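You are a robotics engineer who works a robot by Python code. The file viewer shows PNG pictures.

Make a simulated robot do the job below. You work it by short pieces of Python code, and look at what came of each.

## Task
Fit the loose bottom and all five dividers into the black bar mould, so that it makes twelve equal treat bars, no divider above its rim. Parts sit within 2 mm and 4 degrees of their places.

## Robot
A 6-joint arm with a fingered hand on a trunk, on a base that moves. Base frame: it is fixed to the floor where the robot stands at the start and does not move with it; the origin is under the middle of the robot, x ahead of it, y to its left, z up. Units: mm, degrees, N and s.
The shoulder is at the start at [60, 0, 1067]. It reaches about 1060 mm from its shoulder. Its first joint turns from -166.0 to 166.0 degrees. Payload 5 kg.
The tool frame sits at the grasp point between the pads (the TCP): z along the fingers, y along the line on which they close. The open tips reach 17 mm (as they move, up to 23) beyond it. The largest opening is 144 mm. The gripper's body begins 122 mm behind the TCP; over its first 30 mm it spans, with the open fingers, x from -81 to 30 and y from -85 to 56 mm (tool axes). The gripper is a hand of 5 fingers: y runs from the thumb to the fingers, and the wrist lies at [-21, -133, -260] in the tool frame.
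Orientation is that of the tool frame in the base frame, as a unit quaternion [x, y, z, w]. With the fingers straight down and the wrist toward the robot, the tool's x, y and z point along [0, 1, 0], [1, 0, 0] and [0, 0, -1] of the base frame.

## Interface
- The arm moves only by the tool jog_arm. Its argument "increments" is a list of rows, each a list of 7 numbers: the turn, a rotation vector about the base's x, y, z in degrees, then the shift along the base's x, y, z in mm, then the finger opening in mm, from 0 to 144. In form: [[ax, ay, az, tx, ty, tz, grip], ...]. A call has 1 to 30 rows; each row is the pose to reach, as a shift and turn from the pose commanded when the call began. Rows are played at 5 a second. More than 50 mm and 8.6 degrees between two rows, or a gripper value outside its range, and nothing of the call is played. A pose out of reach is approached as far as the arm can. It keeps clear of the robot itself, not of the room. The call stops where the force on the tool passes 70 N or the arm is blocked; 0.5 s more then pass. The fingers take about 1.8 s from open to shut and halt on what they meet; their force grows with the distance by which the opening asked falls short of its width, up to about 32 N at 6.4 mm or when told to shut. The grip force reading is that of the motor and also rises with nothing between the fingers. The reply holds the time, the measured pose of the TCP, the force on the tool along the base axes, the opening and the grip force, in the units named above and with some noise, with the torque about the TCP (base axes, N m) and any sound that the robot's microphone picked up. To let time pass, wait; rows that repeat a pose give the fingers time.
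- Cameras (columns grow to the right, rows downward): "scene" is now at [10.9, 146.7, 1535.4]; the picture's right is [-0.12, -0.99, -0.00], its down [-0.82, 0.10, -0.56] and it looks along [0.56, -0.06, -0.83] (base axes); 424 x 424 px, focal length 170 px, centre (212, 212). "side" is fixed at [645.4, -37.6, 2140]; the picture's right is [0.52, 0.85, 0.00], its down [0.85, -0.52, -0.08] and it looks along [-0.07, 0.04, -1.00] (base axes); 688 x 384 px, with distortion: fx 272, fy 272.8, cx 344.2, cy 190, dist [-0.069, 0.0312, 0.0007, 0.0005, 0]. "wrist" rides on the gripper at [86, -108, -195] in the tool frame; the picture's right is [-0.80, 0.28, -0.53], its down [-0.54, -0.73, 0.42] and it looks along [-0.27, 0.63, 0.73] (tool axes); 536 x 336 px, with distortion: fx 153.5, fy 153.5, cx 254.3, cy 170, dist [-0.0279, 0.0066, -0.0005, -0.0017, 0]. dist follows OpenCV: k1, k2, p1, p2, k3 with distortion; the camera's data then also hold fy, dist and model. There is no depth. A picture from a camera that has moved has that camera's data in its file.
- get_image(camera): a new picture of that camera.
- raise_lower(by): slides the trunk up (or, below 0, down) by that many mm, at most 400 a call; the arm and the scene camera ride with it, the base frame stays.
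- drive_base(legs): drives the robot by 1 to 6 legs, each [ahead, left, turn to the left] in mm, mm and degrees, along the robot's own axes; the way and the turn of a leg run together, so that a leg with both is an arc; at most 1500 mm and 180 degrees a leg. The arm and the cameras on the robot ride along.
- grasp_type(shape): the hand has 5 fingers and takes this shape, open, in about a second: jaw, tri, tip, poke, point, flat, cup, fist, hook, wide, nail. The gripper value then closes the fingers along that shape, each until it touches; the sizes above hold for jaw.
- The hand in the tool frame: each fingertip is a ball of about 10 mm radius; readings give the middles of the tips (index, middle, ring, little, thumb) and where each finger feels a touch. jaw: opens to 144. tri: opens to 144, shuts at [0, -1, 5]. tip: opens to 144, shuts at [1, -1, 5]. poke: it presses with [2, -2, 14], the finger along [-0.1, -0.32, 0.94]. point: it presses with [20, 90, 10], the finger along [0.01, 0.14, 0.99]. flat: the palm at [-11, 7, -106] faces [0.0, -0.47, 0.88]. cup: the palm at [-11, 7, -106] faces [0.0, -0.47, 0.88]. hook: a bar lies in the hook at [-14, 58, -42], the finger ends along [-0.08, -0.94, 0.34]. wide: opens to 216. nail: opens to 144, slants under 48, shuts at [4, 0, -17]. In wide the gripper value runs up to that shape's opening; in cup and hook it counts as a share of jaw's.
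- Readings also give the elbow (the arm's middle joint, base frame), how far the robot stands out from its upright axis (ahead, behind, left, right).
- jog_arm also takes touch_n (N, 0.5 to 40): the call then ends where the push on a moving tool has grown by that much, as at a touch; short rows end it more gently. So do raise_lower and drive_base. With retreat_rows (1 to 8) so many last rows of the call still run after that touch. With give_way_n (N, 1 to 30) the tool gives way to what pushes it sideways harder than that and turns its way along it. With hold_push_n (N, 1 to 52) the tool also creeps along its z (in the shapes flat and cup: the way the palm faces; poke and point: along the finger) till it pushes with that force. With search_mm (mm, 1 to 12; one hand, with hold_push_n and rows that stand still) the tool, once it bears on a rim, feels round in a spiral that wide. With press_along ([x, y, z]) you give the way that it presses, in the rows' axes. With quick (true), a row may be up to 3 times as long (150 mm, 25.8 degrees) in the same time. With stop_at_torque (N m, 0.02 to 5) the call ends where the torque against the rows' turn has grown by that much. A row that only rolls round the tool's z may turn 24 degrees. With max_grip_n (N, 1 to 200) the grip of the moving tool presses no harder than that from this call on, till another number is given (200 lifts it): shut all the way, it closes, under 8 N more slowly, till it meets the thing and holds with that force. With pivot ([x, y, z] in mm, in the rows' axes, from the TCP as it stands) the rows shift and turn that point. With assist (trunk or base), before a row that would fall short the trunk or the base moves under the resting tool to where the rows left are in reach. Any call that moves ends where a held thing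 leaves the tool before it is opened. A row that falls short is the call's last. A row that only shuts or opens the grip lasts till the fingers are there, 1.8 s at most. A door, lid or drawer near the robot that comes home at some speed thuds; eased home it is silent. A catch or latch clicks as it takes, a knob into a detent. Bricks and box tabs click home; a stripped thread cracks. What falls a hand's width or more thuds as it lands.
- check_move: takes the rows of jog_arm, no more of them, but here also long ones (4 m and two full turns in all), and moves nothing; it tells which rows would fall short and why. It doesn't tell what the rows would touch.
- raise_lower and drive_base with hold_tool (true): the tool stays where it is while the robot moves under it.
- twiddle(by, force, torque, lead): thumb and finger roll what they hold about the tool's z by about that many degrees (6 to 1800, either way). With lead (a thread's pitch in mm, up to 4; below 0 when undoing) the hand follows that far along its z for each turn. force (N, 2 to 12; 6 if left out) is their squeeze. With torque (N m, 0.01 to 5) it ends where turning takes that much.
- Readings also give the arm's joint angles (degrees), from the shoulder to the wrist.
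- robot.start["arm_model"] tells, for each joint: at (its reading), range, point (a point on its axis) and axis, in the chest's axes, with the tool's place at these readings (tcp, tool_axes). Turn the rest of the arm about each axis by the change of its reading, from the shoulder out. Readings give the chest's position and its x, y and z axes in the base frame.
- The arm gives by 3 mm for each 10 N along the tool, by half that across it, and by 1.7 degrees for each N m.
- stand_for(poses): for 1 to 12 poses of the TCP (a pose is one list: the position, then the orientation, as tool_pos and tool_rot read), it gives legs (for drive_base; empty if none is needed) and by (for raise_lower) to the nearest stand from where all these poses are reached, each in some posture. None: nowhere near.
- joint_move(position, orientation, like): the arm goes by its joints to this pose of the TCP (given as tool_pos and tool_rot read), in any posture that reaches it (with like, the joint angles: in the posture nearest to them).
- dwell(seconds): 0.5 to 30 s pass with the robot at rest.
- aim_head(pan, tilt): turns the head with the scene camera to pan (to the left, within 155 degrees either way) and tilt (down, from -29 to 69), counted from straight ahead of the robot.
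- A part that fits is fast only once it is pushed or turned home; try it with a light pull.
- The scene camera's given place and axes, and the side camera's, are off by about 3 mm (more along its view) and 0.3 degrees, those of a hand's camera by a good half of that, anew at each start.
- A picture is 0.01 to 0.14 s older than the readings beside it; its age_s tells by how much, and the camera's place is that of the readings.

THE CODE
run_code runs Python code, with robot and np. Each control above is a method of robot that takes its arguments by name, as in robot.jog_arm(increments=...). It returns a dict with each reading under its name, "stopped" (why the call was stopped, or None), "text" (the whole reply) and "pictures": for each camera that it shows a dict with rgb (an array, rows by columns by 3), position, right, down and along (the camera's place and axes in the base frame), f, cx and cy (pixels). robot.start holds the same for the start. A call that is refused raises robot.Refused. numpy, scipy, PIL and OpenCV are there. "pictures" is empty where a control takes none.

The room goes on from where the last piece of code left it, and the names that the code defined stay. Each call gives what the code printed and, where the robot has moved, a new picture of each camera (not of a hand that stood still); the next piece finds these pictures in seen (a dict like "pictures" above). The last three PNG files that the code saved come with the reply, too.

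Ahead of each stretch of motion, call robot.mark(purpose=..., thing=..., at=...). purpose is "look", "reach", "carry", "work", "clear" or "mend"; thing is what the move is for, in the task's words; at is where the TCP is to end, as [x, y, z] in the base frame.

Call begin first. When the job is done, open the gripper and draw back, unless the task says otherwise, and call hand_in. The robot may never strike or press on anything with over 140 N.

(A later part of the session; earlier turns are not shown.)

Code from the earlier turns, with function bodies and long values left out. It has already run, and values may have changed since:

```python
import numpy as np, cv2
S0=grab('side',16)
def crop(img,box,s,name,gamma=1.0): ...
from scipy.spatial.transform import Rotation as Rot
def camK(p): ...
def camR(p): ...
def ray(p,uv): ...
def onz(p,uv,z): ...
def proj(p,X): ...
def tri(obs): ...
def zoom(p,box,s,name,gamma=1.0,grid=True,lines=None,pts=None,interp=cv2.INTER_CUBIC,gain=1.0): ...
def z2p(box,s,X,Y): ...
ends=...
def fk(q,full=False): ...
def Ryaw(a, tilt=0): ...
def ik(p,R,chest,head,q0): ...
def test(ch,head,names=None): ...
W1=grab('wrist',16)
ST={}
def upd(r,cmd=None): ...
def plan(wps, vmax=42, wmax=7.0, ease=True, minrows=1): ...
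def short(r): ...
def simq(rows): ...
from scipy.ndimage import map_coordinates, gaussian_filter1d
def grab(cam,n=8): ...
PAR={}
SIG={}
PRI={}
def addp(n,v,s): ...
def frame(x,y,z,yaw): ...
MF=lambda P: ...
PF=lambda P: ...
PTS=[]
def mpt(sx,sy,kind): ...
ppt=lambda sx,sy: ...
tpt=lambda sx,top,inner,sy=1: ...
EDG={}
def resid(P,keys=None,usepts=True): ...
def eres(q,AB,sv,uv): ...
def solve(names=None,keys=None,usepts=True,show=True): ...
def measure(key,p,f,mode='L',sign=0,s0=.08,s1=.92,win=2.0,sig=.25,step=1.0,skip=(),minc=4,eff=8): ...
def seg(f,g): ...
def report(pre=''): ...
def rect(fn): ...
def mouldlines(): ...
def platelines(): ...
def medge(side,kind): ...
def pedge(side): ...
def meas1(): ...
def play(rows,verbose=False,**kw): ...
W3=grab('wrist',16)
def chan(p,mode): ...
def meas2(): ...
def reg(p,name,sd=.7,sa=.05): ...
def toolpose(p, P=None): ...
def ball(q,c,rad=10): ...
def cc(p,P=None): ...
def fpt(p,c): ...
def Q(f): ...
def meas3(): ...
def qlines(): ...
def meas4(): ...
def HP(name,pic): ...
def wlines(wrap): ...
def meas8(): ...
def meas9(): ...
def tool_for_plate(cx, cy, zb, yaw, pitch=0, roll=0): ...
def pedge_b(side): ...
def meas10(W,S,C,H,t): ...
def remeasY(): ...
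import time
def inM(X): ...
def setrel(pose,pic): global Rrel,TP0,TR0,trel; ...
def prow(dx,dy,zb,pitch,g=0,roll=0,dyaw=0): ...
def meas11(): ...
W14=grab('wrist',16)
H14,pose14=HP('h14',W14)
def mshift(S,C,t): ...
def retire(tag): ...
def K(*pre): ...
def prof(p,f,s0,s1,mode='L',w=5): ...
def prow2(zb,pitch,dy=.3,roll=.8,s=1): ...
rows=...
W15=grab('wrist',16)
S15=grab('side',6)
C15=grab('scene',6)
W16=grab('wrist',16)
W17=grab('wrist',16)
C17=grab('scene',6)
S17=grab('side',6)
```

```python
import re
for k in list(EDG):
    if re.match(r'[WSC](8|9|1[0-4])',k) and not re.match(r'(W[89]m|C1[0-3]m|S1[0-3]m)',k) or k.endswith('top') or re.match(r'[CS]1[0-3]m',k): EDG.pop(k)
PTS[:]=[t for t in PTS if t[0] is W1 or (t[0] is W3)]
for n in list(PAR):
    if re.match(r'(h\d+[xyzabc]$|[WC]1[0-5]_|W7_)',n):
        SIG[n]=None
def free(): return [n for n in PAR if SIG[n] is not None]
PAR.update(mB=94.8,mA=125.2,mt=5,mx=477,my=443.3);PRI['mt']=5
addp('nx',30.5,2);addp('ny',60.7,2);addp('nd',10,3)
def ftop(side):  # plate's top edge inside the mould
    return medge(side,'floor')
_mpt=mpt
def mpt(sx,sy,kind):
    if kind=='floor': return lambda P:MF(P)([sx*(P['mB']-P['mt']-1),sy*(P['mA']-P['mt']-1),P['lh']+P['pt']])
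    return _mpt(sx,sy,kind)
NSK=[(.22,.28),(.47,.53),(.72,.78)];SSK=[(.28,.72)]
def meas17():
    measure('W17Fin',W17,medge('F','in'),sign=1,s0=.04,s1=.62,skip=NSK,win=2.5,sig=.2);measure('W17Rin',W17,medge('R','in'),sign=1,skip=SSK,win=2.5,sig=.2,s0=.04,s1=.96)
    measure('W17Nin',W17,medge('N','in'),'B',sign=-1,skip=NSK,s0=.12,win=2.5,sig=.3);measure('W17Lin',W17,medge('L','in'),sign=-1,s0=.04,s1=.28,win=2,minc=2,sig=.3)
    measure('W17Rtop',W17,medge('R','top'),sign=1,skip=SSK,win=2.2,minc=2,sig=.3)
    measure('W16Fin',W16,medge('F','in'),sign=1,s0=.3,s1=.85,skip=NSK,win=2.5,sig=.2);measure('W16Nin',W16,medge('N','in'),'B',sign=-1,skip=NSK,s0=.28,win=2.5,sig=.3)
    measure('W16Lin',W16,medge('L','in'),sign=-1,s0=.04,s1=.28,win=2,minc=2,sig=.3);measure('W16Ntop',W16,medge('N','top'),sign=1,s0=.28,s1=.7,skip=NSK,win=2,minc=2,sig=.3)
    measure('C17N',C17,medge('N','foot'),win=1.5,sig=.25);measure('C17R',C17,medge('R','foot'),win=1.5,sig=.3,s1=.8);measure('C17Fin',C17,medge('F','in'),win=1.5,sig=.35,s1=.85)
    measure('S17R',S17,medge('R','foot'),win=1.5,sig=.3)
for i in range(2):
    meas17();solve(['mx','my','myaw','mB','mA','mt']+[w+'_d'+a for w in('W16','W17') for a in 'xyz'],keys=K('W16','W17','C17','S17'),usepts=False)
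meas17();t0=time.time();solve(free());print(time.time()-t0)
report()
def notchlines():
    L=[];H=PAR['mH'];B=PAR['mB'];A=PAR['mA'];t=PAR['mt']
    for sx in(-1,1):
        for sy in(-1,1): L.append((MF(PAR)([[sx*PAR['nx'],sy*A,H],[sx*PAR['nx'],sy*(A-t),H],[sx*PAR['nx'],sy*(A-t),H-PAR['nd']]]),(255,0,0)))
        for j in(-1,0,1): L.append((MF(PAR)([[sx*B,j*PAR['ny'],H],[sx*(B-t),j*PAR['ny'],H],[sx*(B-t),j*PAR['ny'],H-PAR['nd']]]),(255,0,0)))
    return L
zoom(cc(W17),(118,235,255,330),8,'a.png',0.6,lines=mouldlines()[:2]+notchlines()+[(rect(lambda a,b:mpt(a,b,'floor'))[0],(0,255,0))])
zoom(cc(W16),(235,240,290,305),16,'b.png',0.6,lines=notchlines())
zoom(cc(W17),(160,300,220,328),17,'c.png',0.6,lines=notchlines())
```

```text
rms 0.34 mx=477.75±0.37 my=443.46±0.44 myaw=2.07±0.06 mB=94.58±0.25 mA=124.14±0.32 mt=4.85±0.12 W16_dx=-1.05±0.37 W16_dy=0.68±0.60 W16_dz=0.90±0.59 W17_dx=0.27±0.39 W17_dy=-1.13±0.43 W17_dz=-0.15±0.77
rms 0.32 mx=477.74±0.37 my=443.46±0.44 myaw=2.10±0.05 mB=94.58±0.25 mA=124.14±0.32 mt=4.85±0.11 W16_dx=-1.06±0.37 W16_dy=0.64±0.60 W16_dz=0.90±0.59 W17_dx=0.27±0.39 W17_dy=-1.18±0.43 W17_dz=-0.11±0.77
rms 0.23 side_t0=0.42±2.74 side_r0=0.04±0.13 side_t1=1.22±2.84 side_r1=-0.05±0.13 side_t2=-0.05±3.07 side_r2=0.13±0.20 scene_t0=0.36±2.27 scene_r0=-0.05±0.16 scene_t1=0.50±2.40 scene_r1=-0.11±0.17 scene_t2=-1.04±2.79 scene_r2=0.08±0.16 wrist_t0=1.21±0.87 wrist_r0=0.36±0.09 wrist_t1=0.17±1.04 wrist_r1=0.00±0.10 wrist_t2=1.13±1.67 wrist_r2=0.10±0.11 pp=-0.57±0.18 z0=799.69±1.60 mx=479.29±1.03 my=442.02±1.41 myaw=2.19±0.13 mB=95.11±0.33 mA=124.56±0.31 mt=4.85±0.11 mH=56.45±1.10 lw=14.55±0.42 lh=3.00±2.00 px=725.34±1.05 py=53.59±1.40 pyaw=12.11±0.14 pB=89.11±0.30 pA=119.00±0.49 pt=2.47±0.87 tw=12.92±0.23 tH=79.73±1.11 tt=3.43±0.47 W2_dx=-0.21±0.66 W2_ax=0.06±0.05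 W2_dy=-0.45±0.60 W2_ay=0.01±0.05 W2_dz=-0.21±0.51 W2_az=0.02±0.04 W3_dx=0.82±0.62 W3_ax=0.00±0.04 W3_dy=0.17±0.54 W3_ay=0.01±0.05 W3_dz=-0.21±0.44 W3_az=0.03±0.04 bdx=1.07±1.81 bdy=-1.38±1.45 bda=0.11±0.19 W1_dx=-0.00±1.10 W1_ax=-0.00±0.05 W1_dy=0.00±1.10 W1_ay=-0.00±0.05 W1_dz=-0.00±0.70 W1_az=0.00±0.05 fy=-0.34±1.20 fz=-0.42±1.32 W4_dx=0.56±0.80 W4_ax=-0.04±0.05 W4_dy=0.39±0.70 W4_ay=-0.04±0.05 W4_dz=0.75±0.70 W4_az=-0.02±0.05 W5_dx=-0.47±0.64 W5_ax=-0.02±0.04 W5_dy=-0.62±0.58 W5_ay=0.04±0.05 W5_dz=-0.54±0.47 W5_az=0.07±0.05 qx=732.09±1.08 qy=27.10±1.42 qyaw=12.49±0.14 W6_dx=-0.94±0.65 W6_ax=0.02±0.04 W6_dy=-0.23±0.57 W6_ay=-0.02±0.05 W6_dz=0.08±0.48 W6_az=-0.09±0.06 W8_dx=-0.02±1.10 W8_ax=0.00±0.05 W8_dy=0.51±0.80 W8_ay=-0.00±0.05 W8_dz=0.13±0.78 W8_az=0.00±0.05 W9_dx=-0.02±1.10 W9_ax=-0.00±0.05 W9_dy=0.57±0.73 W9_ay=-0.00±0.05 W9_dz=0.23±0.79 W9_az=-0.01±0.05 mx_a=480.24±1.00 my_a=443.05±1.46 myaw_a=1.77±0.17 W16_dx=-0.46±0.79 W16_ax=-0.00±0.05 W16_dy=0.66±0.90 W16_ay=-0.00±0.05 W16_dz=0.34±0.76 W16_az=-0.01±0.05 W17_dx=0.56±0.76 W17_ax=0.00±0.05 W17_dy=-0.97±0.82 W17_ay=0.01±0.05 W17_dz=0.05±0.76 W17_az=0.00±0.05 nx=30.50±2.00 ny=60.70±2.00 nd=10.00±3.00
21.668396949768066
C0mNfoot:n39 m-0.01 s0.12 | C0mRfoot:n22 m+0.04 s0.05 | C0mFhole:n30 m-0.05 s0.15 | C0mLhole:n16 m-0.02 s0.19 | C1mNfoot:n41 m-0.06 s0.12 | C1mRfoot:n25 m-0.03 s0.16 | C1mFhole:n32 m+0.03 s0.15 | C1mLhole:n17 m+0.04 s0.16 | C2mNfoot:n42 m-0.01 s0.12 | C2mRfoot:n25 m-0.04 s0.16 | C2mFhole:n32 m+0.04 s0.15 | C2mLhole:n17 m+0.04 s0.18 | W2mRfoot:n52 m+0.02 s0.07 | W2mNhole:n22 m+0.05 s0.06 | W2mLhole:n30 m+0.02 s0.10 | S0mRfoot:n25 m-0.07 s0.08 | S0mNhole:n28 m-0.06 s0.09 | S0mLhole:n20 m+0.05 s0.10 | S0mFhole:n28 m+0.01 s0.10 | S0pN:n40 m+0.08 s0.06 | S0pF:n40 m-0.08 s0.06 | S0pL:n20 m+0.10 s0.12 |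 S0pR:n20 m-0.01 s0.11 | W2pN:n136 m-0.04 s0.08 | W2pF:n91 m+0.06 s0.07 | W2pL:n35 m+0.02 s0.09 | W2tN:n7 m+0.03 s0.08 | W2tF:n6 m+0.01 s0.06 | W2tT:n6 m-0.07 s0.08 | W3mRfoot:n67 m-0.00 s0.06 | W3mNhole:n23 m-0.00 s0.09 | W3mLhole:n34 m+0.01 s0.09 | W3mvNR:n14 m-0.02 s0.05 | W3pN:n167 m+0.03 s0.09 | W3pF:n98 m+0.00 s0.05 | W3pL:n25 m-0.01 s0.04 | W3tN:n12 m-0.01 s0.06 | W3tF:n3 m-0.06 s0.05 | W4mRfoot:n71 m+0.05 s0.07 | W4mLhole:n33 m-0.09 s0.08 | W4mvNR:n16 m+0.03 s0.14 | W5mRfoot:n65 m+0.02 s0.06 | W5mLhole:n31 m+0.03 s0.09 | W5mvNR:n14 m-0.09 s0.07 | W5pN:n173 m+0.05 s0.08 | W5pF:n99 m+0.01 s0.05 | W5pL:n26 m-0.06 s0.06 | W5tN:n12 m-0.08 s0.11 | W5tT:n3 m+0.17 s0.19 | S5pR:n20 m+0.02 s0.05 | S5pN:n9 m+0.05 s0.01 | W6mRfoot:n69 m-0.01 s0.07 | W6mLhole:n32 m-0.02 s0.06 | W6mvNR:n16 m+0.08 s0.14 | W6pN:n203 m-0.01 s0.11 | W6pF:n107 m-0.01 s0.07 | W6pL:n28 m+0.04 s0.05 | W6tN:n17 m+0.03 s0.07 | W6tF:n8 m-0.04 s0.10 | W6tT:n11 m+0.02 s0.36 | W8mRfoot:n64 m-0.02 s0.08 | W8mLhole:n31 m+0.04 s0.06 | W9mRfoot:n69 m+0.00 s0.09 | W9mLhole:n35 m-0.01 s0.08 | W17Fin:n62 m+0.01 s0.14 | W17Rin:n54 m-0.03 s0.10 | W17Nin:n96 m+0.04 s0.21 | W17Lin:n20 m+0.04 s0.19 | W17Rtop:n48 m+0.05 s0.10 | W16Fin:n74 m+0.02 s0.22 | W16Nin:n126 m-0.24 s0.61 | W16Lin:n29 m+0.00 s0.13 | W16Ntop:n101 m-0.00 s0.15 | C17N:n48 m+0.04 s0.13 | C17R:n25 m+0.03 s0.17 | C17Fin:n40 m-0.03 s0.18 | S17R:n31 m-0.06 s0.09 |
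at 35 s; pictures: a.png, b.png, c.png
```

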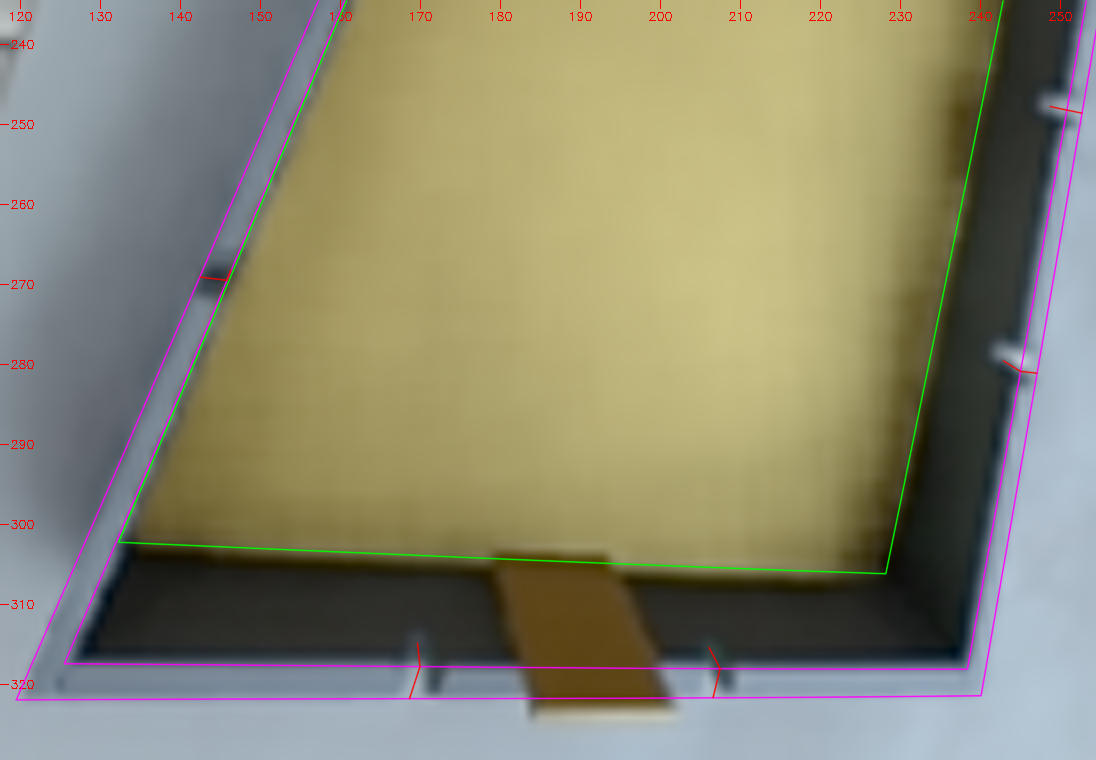

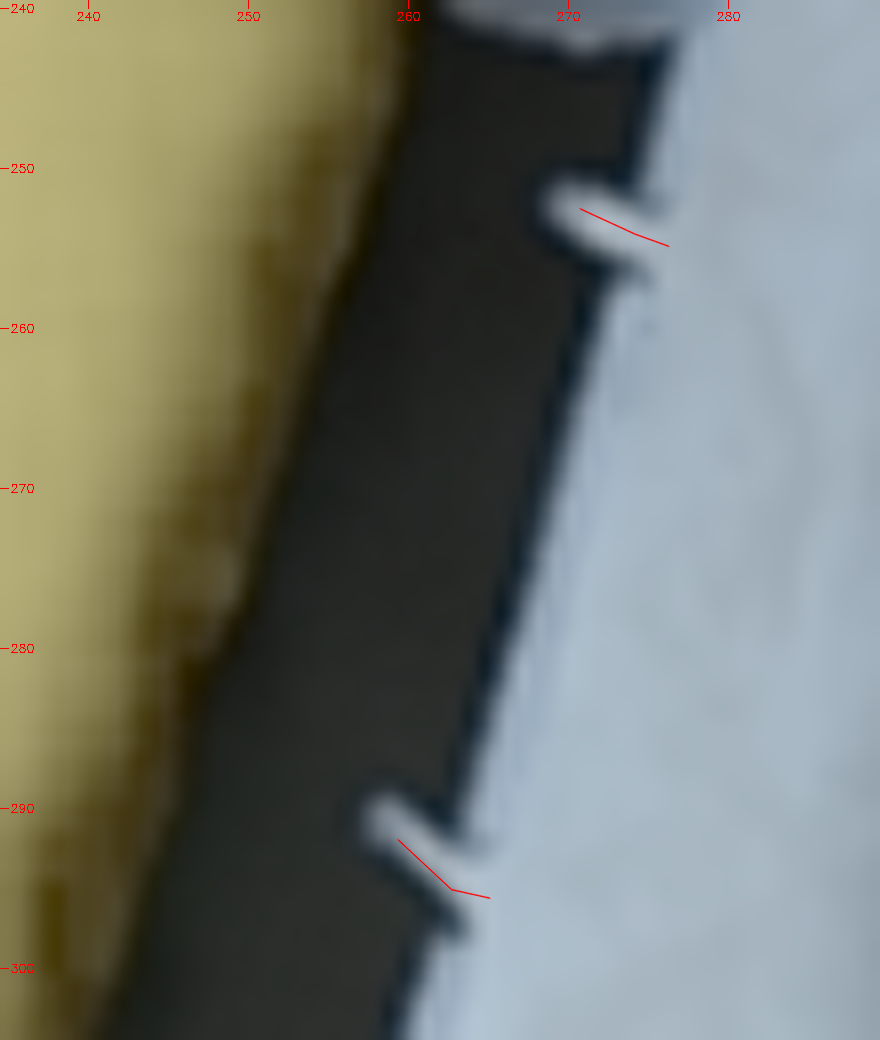

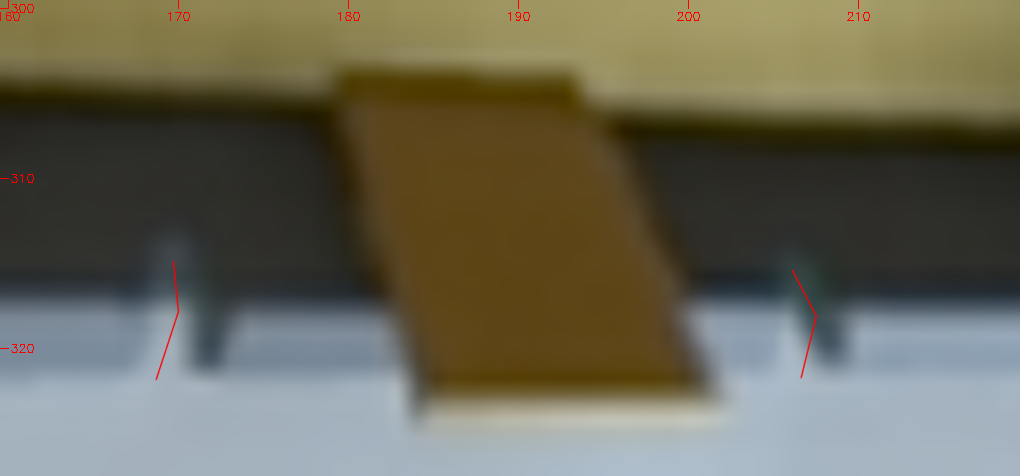

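```python
PAR['nx']=30.3;PAR['ny']=60.5;PAR['nd']=15
b=(250,245)
for k,e in ends.items():
    X=onz(cc(S0),[z2p(b,13,*q) for q in e],862); d=X[1]-X[0]; print(k,X.mean(0).round(1),np.linalg.norm(d).round(1),(np.degrees(np.arctan2(d[1],d[0]))-90).round(1))
print(tri([(cc(S0),z2p(b,13,745,305)),(cc(W1),z2p((205,80),10,203,256))]),tri([(cc(S0),z2p(b,13,880,610)),(cc(W1),z2p((205,80),10,345,148))]))
rows=plan([((525,380,1085),Ryaw(62,3),20),((600,150,1130),Ryaw(38),16),((690,-190,1125),Ryaw(8),14),((748,-395,1030),Ryaw(-5),14),((763,-447,915),Ryaw(-7),14)],vmax=47)
print(len(rows))
for o_ in simq(rows)[::2]: print(o_)
print(robot.check_move(increments=rows.round(2).tolist())['text'])
```

```text
y1 [ 733.9 -442.6  862. ] 205.2 -7.0
g1 [ 770.6 -446.7  862. ] 257.6 -6.9
y2 [ 809.4 -452.2  862. ] 208.2 -6.9
y3 [ 847.3 -458.4  862. ] 207.3 -6.8
g2 [ 886.2 -462.7  862. ] 262.8 -7.2
(array([ 787.3, -321.6,  854.5]), [array([-0.17,  0.19]), array([-0.3 , -0.09])]) (array([ 904.5, -335.5,  855.8]), [array([-0.28,  0.3 ]), array([-0.41, -0.14])])
26
([489.0, 490.0, 995.0], [-52.0, 28.0, 0.0, 80.0, 3.0, 53.0, -49.0], np.float64(0.0))
([508.0, 431.0, 1055.0], [-48.0, 17.0, 0.0, 88.0, 1.0, 53.0, -43.0], np.float64(0.0))
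([534.0, 352.0, 1094.0], [-42.0, 7.0, 0.0, 95.0, -0.0, 52.0, -38.0], np.float64(0.0))
([563.0, 266.0, 1117.0], [-33.0, -0.0, 0.0, 101.0, -0.0, 52.0, -36.0], np.float64(0.0))
([591.0, 179.0, 1129.0], [-23.0, -5.0, 0.0, 105.0, 1.0, 53.0, -38.0], np.float64(0.0))
([617.0, 89.0, 1130.0], [-13.0, -7.0, 0.0, 107.0, 2.0, 53.0, -41.0], np.float64(0.0))
([641.0, -1.0, 1129.0], [-2.0, -7.0, 0.0, 107.0, 4.0, 54.0, -44.0], np.float64(0.0))
([664.0, -91.0, 1128.0], [8.0, -4.0, 0.0, 104.0, 5.0, 54.0, -47.0], np.float64(0.0))
([688.0, -181.0, 1125.0], [17.0, 1.0, 0.0, 99.0, 6.0, 55.0, -50.0], np.float64(0.0))
([712.0, -269.0, 1108.0], [24.0, 9.0, 0.0, 93.0, 7.0, 55.0, -51.0], np.float64(0.0))
([735.0, -350.0, 1067.0], [30.0, 18.0, 0.0, 87.0, 10.0, 51.0, -53.0], np.float64(0.0))
([753.0, -414.0, 1004.0], [34.0, 27.0, 0.0, 82.0, 14.0, 46.0, -55.0], np.float64(0.0))
([762.0, -443.0, 931.0], [35.0, 35.0, 0.0, 81.0, 20.0, 40.0, -59.0], np.float64(0.0))
every row is in reach
fingertips at the last pose, as now bent (base frame): [[786.0, -438.0, 908.0], [783.0, -462.0, 908.0], [750.0, -481.0, 991.0], [746.0, -497.0, 1001.0], [741.0, -444.0, 909.0]]
at 35 s; pictures: scene, wrist, side
```

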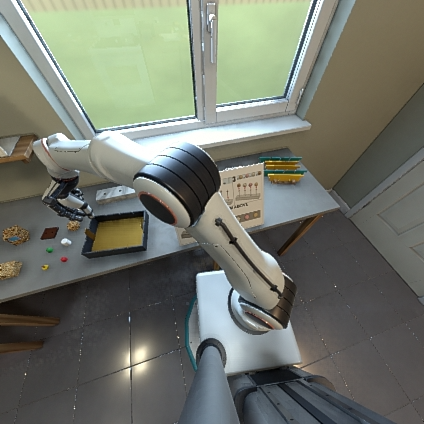

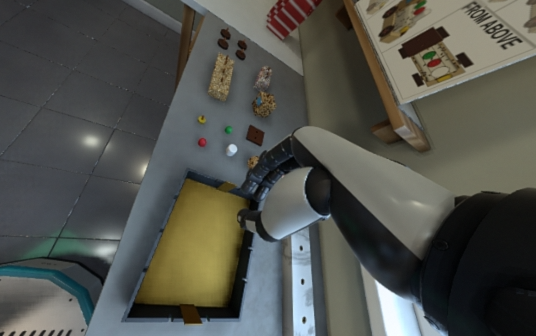

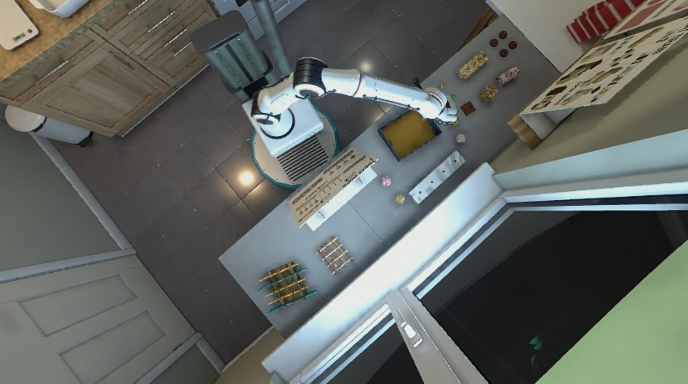

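```python
robot.mark(purpose="reach",thing="first long (green) divider",at=[771,-448,848])
rows=plan([((525,380,1085),Ryaw(62,3),20),((600,150,1130),Ryaw(38),16),((690,-190,1125),Ryaw(8),14),((755,-395,1030),Ryaw(-5),14),((771,-448,902),Ryaw(-7),14)],vmax=47)
r=play(rows,verbose=True)
W18=grab('wrist',16);reg(W18,'W18',1.1);C18=grab('scene',6);S18=grab('side',6)
zoom(W18,(130,100,330,300),5.5,'a.png',0.8)
```

```text
clock: 41.6
tool_pos: [773.0, -447.7, 900.4]
tool_rot: [0.75, 0.661, -0.002, -0.002]
ft_force: [0.1, 0.3, -0.8]
torque: [0.02, -0.03, 0.02]
finger_gap: 13.3
gripper_force: 0.2
shape: tri
fingertips: [[12.3, 17.3, 6.0], [-11.6, 16.1, 6.4], [-34.5, -9.6, -78.1], [-52.0, -12.1, -87.8], [0.3, -18.2, 4.1]]
joint angles: [34.8, 37.9, 0.0, 80.0, 21.4, 37.6, -59.2]
elbow: [324.0, -235.7, 1318.5]
joints allow a turn about the tool's z of: [10.0, -60.0]
trunk travel left (down, up): [-476.0, 114.0]
robot x, y, heading: [59.9, -92.4, 0.2]
stands out: [784.0, 319.0, 319.0, 448.0]
chest position: [61.8, -96.0, 1068.1]
chest axes: [[1.0, 0.0031, -0.0013], [-0.0031, 1.0, 0.0007], [0.0013, -0.0007, 1.0]]
head pan, tilt: [-6.6, 55.8]
at 42 s; pictures: scene, wrist, side, a.png
```

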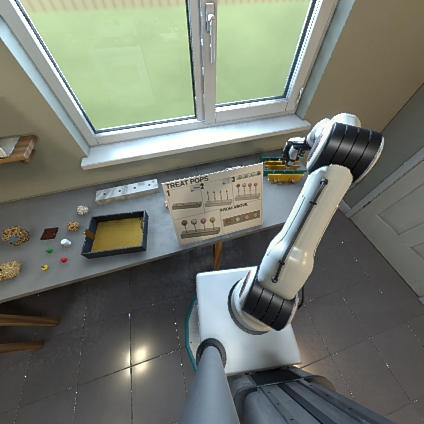

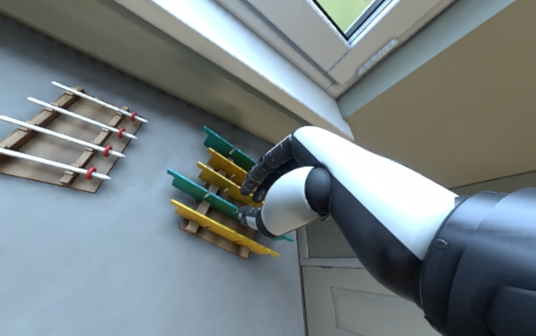

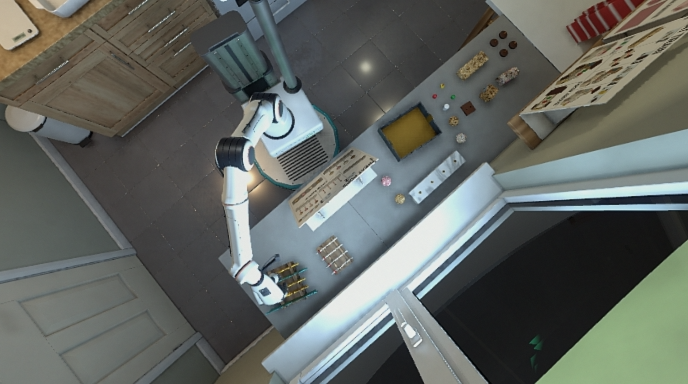

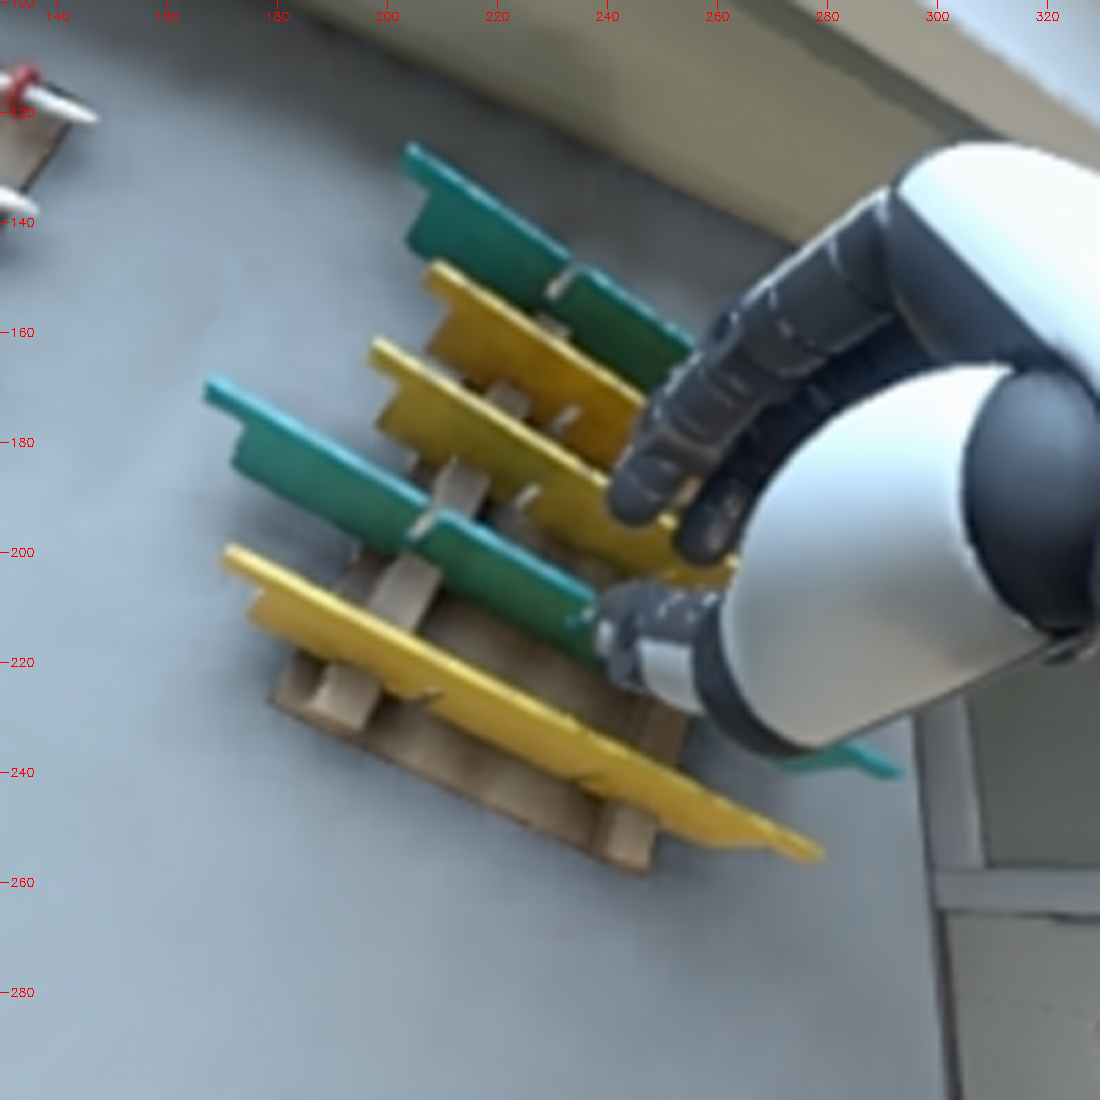

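```python
zoom(W18,(160,120,245,225),10,'a.png',0.8,interp=cv2.INTER_LANCZOS4)
zoom(W18,(225,215,300,265),14,'b.png',0.8,interp=cv2.INTER_LANCZOS4)
```

```text
at 42 s; pictures: a.png, b.png
```

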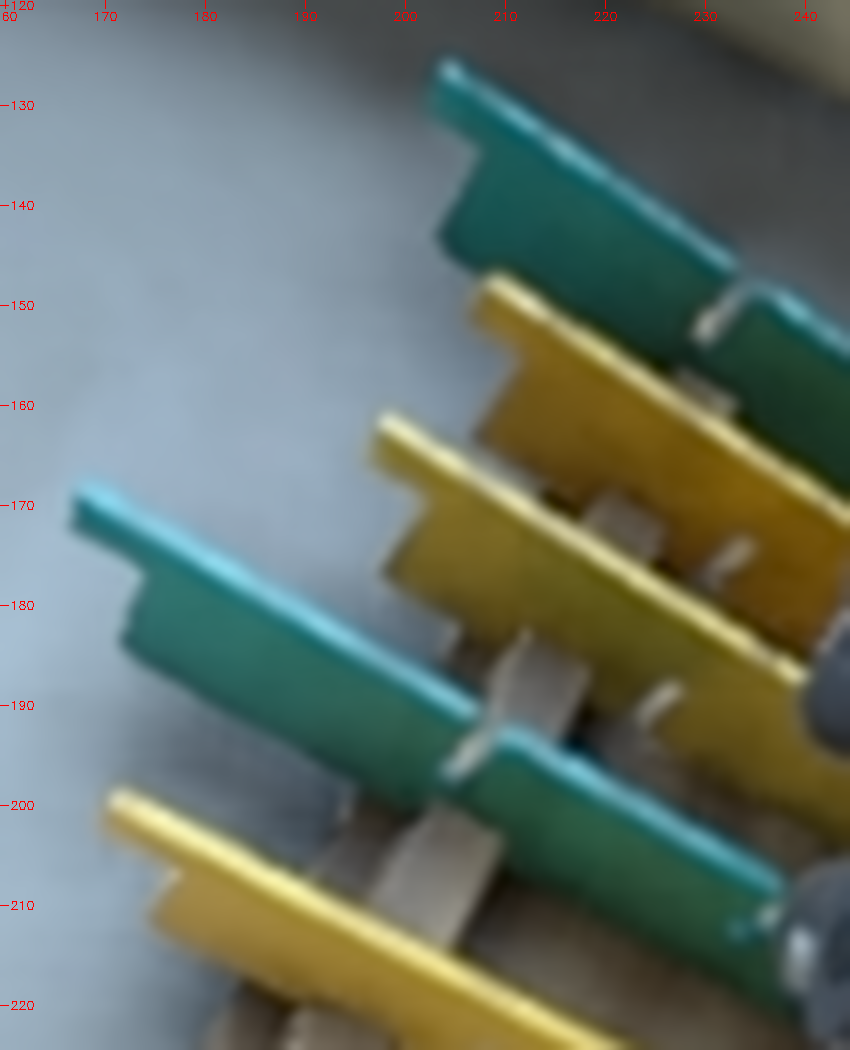

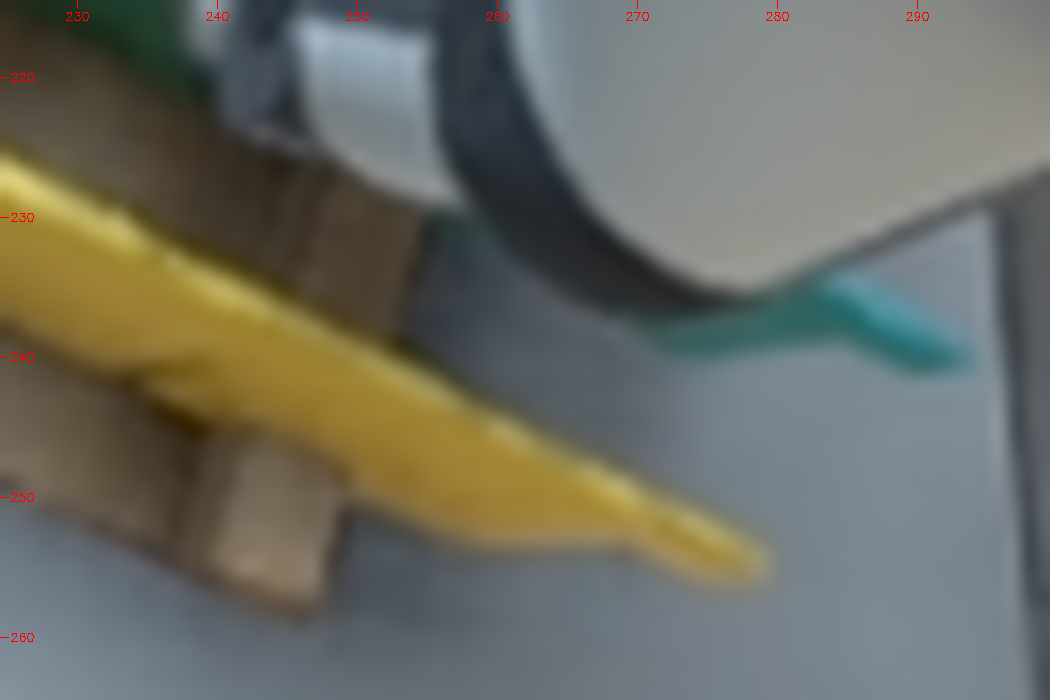

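```python
for n,v,s_ in [('gL',118.7,1),('yL',88.7,1),('earL',13,3),('eH',14,3),('dH',48,4),('dt',3,.5),('rz',856,4)]: addp(n,v,s_)
def DIV(name,kind,init,zname=None,sig=(5,5,4,2,4,.3)):
    for k,v,s_ in zip(['x','y','z','yaw','tilt','roll'],init,sig): addp(f'{name}_{k}',v,s_)
    def pose(P):
        R=Rot.from_euler('z',P[name+'_yaw'],degrees=True).as_matrix()@Rot.from_euler('yx',[P[name+'_tilt'],P[name+'_roll']],degrees=True).as_matrix()
        return np.array([P[name+'_x'],P[name+'_y'],P[name+'_z']+(P[zname] if zname else 0)]),R
    def pt(end,which,face=-1):
        def f(P):
            L=P[kind+'L']
            u,w={'tip':(L+P['earL'],0),'tipb':(L+P['earL'],-P['eH']),'inner':(L,-P['eH']),'bot':(L,-P['dH']),'slot':(P['ny'] if kind=='g' else P['nx'],0 if kind=='g' else -P['dH'])}[which]
            o,R=pose(P); return o+R@[face*P['dt']/2,end*u,w]
        return f
    def lines():
        seq=[(1,'tip'),(1,'tipb'),(1,'inner'),(1,'bot'),(-1,'bot'),(-1,'inner'),(-1,'tipb'),(-1,'tip'),(1,'tip')]
        return [np.array([pt(*a)(PAR) for a in seq]),np.array([pt(e,'tip',f)(PAR) for e,f in[(1,-1),(1,1),(-1,1),(-1,-1)]])]
    pt.pose=pose;pt.lines=lines;pt.names=[f'{name}_{k}' for k in ['x','y','z','yaw','tilt','roll']];pt.kind=kind;pt.name=name
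    return pt
RK={k:DIV('r'+k,k[0],(x,y,0,-7,0,0),'rz',(5,5,.3,1.5,4,.1)) for k,x,y in[('y1',734,-443),('g1',771,-448),('y2',809,-452),('y3',847,-458),('g2',886,-463)]}
a=lambda X,Y:z2p((160,120),10,X,Y); b_=lambda X,Y:z2p((225,215),14,X,Y)
for k,L in {'g1':[((1,'tip'),a(73,492)),((1,'tipb'),a(68,526)),((1,'inner'),a(146,573)),((1,'bot'),a(119,645)),((1,'slot',0),a(490,724)),((-1,'tip'),b_(972,362)),((-1,'inner'),b_(838,337)),((-1,'bot'),b_(668,355))],
 'y1':[((1,'tip'),a(108,797)),((1,'inner'),a(180,875)),((1,'bot'),a(147,918)),((-1,'tip'),b_(772,572)),((-1,'inner'),b_(622,540)),((-1,'bot'),b_(468,548))],
 'y2':[((1,'tip'),a(376,418)),((1,'inner'),a(428,497)),((1,'bot'),a(378,573))],'y3':[((1,'tip'),a(481,280)),((1,'inner'),a(522,357)),((1,'bot'),a(470,437))],
 'g2':[((1,'tip'),a(440,62)),((1,'inner'),a(478,153)),((1,'bot'),a(434,240)),((1,'slot',0),a(752,280))]}.items():
    for spec,uv in L: PTS.append((W18,RK[k](*spec),uv,.4))
for k,e in ends.items():
    for end,q in zip((-1,1),e): PTS.append((S0,RK[k](end,'tip',0),z2p((250,245),13,*q),.5))
for k,q in{'g1':(203,256),'g2':(345,148),'y1':(213,350),'y2':(312,265),'y3':(355,230)}.items(): PTS.append((W1,RK[k](1,'tip',0),z2p((205,80),10,*q),.4))
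nr=sum([RK[k].names for k in RK],[])+['gL','yL','earL','eH','dH','rz']+[w+'_d'+a_ for w in('W18','W1') for a_ in 'xyz']
solve(nr,keys=[])
def ridge(key,p,f,mode='L',s0=.1,s1=.9,win=1.8,sig=.25,skip=(),eff=8,sign=1):
    q=cc(p);A,B=np.array(f(PAR));n=max(3,int(np.linalg.norm(np.diff(proj(q,[A+(B-A)*s0,A+(B-A)*s1]),axis=0))))
    sv=np.linspace(s0,s1,n)
    for a_,b2 in skip: sv=sv[(sv<a_)|(sv>b2)]
    X=A+np.outer(sv,B-A);u=proj(q,X);t=proj(q,X+(B-A)*1e-3)-u;t/=np.linalg.norm(t,axis=1)[:,None];nr_=np.c_[-t[:,1],t[:,0]]
    from scipy.ndimage import spline_filter
    Ic=spline_filter(chan(p,mode),3);d=np.arange(-win-2.5,win+2.501,.1);S=[];U=[]
    for i in range(len(sv)):
        pp=u[i]+np.outer(d,nr_[i]);pr=map_coordinates(Ic,[pp[:,1],pp[:,0]],order=3,prefilter=False)
        g=-sign*gaussian_filter1d(pr,7,order=2);j=np.argmax(np.where(np.abs(d)<=win,g,-1e9))
        if abs(d[j])>win-.15: continue
        S.append(sv[i]);U.append(u[i]+d[j]*nr_[i])
    if len(S)<2: print('few',key);return
    EDG[key]=(p,f,np.array(S),np.array(U),sig*np.sqrt(max(1,len(S)/eff)))
def top(D,face=0): return seg(D(1,'tip',face),D(-1,'tip',face))
for it in range(2):
    for k,s1 in{'y1':.95,'g1':.45,'y2':.38,'y3':.33,'g2':.4}.items():
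        ridge('W18r'+k,W18,top(RK[k]),'G' if 0 else 'L',s0=.03,s1=s1,skip=[(.24,.3)] if k[0]=='g' else ())
    for k in('y1','y2','y3'): ridge('S0r'+k,S0,top(RK[k]),'L',win=1,sig=.3)
    for k in('g1','g2'): ridge('S0r'+k,S0,top(RK[k]),'L',win=1,sig=.4,s0=.25,s1=.75)
    measure('W18bg1',W18,seg(RK['g1'](1,'bot'),RK['g1'](-1,'bot')),'G',s0=.02,s1=.15,eff=4)
    measure('W18by1',W18,seg(RK['y1'](1,'bot'),RK['y1'](-1,'bot')),'Y',s0=.02,s1=.62,skip=[(.12,.4)],eff=4)
    solve(nr,keys=K('W18','S0r'),show=it==1)
report('W18');report('S0r')
zoom(cc(W18),(160,120,300,265),7.5,'a.png',0.8,lines=sum([RK[k].lines() for k in RK],[]))
tp,tR=toolpose(W18);o,R=RK['g1'].pose(PAR);print(tp,o,tR.T@(o-tp),np.degrees(np.arctan2(tR[1,1],tR[0,1])),tR[:,2])
```

```text
rms 0.71 ry1_x=734.27±0.78 ry1_y=-446.72±0.86 ry1_z=0.00±0.30 ry1_yaw=-7.11±0.18 ry1_tilt=0.84±0.88 ry1_roll=-0.02±0.10 rg1_x=771.68±0.81 rg1_y=-450.53±0.86 rg1_z=-0.03±0.30 rg1_yaw=-7.05±0.16 rg1_tilt=-0.58±0.95 rg1_roll=-0.01±0.10 ry2_x=810.14±1.17 ry2_y=-455.42±0.89 ry2_z=0.01±0.30 ry2_yaw=-7.07±0.63 ry2_tilt=0.14±1.47 ry2_roll=-0.01±0.10 ry3_x=847.79±1.22 ry3_y=-460.33±0.90 ry3_z=0.01±0.30 ry3_yaw=-6.76±0.64 ry3_tilt=-0.49±1.65 ry3_roll=-0.00±0.10 rg2_x=885.67±1.27 rg2_y=-464.51±0.91 rg2_z=0.01±0.30 rg2_yaw=-6.97±0.54 rg2_tilt=-0.44±1.91 rg2_roll=0.01±0.10 gL=118.58±0.54 yL=89.30±0.48 earL=13.94±0.34 eH=13.84±0.76 dH=49.35±1.37 rz=856.32±1.22 W18_dx=0.24±0.73 W18_dy=1.95±0.79 W18_dz=-0.76±0.99 W1_dx=0.04±1.02 W1_dy=2.46±1.04 W1_dz=0.03±0.66
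rms 0.42 ry1_x=734.17±0.34 ry1_y=-446.84±0.84 ry1_z=0.03±0.30 ry1_yaw=-7.01±0.11 ry1_tilt=0.54±0.52 ry1_roll=-0.01±0.10 rg1_x=772.02±0.37 rg1_y=-450.71±0.85 rg1_z=-0.02±0.29 rg1_yaw=-7.13±0.15 rg1_tilt=-2.56±0.66 rg1_roll=-0.02±0.10 ry2_x=809.96±0.42 ry2_y=-455.45±0.87 ry2_z=0.02±0.29 ry2_yaw=-7.10±0.29 ry2_tilt=-0.29±1.36 ry2_roll=-0.00±0.10 ry3_x=847.54±0.47 ry3_y=-460.33±0.87 ry3_z=0.02±0.29 ry3_yaw=-7.22±0.31 ry3_tilt=-0.14±1.58 ry3_roll=-0.00±0.10 rg2_x=886.20±0.59 rg2_y=-464.82±0.89 rg2_z=-0.05±0.29 rg2_yaw=-6.83±0.31 rg2_tilt=-0.42±1.80 rg2_roll=0.00±0.10 gL=118.91±0.51 yL=89.37±0.46 earL=13.94±0.35 eH=13.50±0.69 dH=48.42±1.48 rz=855.90±1.11 W18_dx=0.43±0.45 W18_dy=1.98±0.78 W18_dz=-0.36±0.89 W1_dx=-0.10±1.01 W1_dy=2.43±1.03 W1_dz=-0.05±0.65
W18ry1:n112 m+0.00 s0.11 | W18rg1:n59 m-0.01 s0.06 | W18ry2:n40 m+0.00 s0.05 | W18ry3:n32 m+0.00 s0.04 | W18rg2:n40 m-0.09 s0.06 | W18bg1:n14 m+0.08 s0.19 | W18by1:n32 m+0.04 s0.16 | 
S0ry1:n34 m-0.11 s0.17 | S0ry2:n34 m-0.01 s0.21 | S0ry3:n34 m-0.01 s0.18 | S0rg1:n28 m+0.09 s0.18 | S0rg2:n26 m+0.04 s0.29 | 
[ 771.05069397 -445.38093225  901.3688059 ] [ 772.01738686 -450.70860513  855.88651723] [-5.18953544  1.88290864 45.46955633] -7.101646618253596 [-0.00572124  0.00120582 -0.99998291]
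at 42 s; pictures: a.png
```

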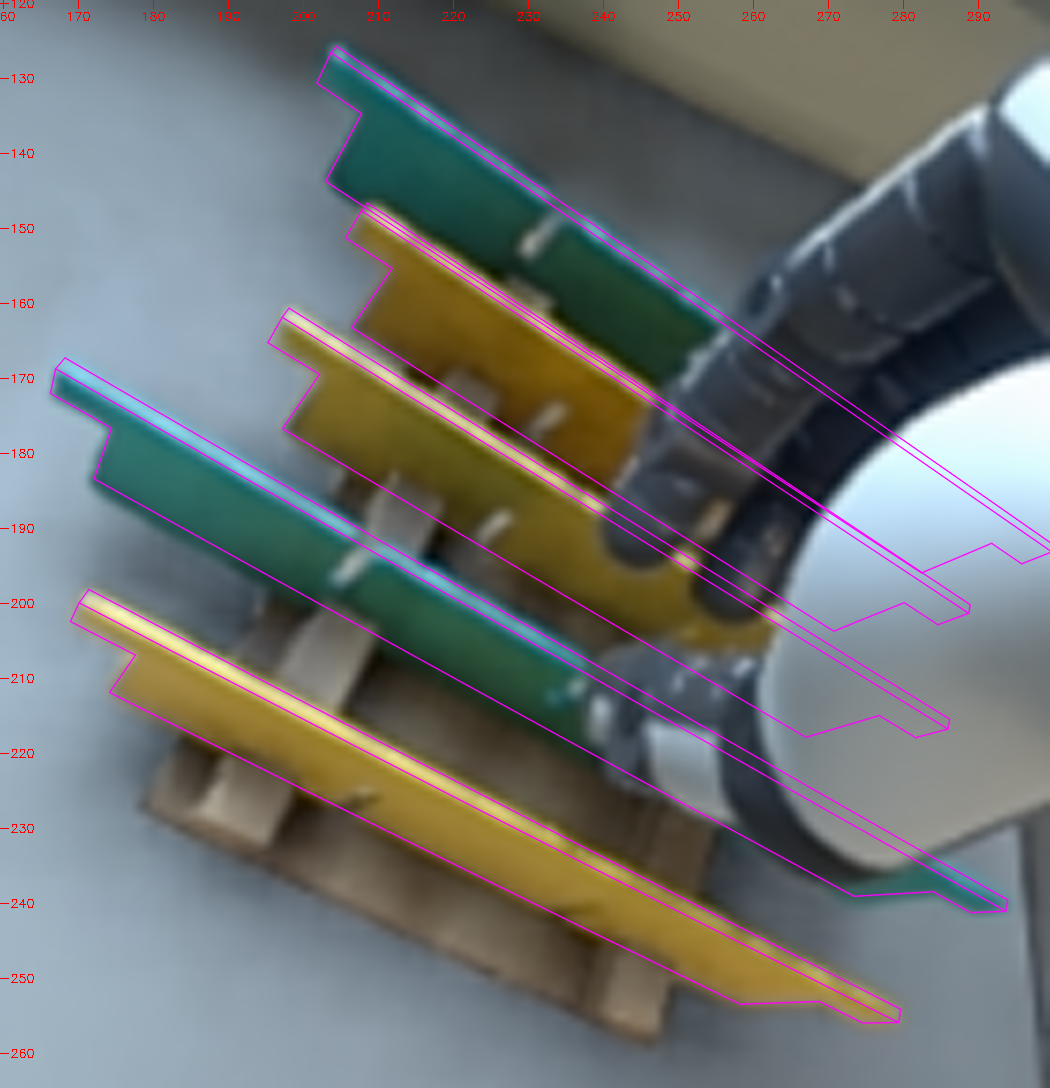

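```python
d=tR@np.array([-5.2,2.9,52.0]); print(d)
r=play([[0,0,0,d[0]*.7,d[1]*.7,-12,14],[0,0,0,d[0],d[1],-25,14]])
r=play([[0,0,0,0,0,-9,14],[0,0,0,0,0,-18,14],[0,0,0,0,0,d[2]+25,14]],verbose=True,touch_n=4)
W19=grab('wrist',16);reg(W19,'W19',1.1);tp,tR=toolpose(W19);q=cc(W19);ft=np.array(r['fingertips'])
zoom(q,(150,110,330,265),6,'a.png',0.8,lines=RK['g1'].lines()+RK['y1'].lines()+[ball(q,tp+tR@ft[i]) for i in(0,1,4)])
```

```text
[  1.93730838  -5.45592348 -52.01855184]
t 42.5 stop: None | pos [774.9, -453.1, 873.7] yaw -7.22 z [-0.0056  0.0004 -1.    ] | F [-0.1, -0.1, -0.6] T [0.01, 0.0, 0.0] | gap 13.3 gf 0.1
clock: 43.9
tool_pos: [773.3, -451.5, 861.4]
tool_rot: [0.75, 0.661, -0.002, -0.001]
ft_force: [-0.7, 0.3, 1.1]
torque: [-0.01, -0.11, 0.0]
finger_gap: 13.3
gripper_force: 0.0
shape: tri
fingertips: [[12.3, 17.3, 6.0], [-12.0, 17.1, 4.1], [-34.5, -9.6, -78.1], [-52.0, -12.1, -87.8], [0.9, -20.4, 3.5]]
touch: [-, [-12.1, 37.8, 2.5], -, -, -]
joint angles: [35.1, 41.3, 0.0, 80.5, 26.4, 33.8, -63.0]
elbow: [336.2, -245.6, 1306.1]
joints allow a turn about the tool's z of: [10.0, -60.0]
trunk travel left (down, up): [-476.0, 114.0]
robot x, y, heading: [59.9, -92.4, 0.2]
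stands out: [786.0, 319.0, 319.0, 453.0]
chest position: [61.7, -96.0, 1068.1]
chest axes: [[1.0, 0.0031, -0.0012], [-0.0031, 1.0, 0.0006], [0.0012, -0.0006, 1.0]]
head pan, tilt: [-6.6, 55.8]
stopped in row 3: the force on the tool changed by as much as was asked; the commanded pose now lies on the row's line, as far along as the tool got
at 44 s; pictures: scene, wrist, side, a.png
```

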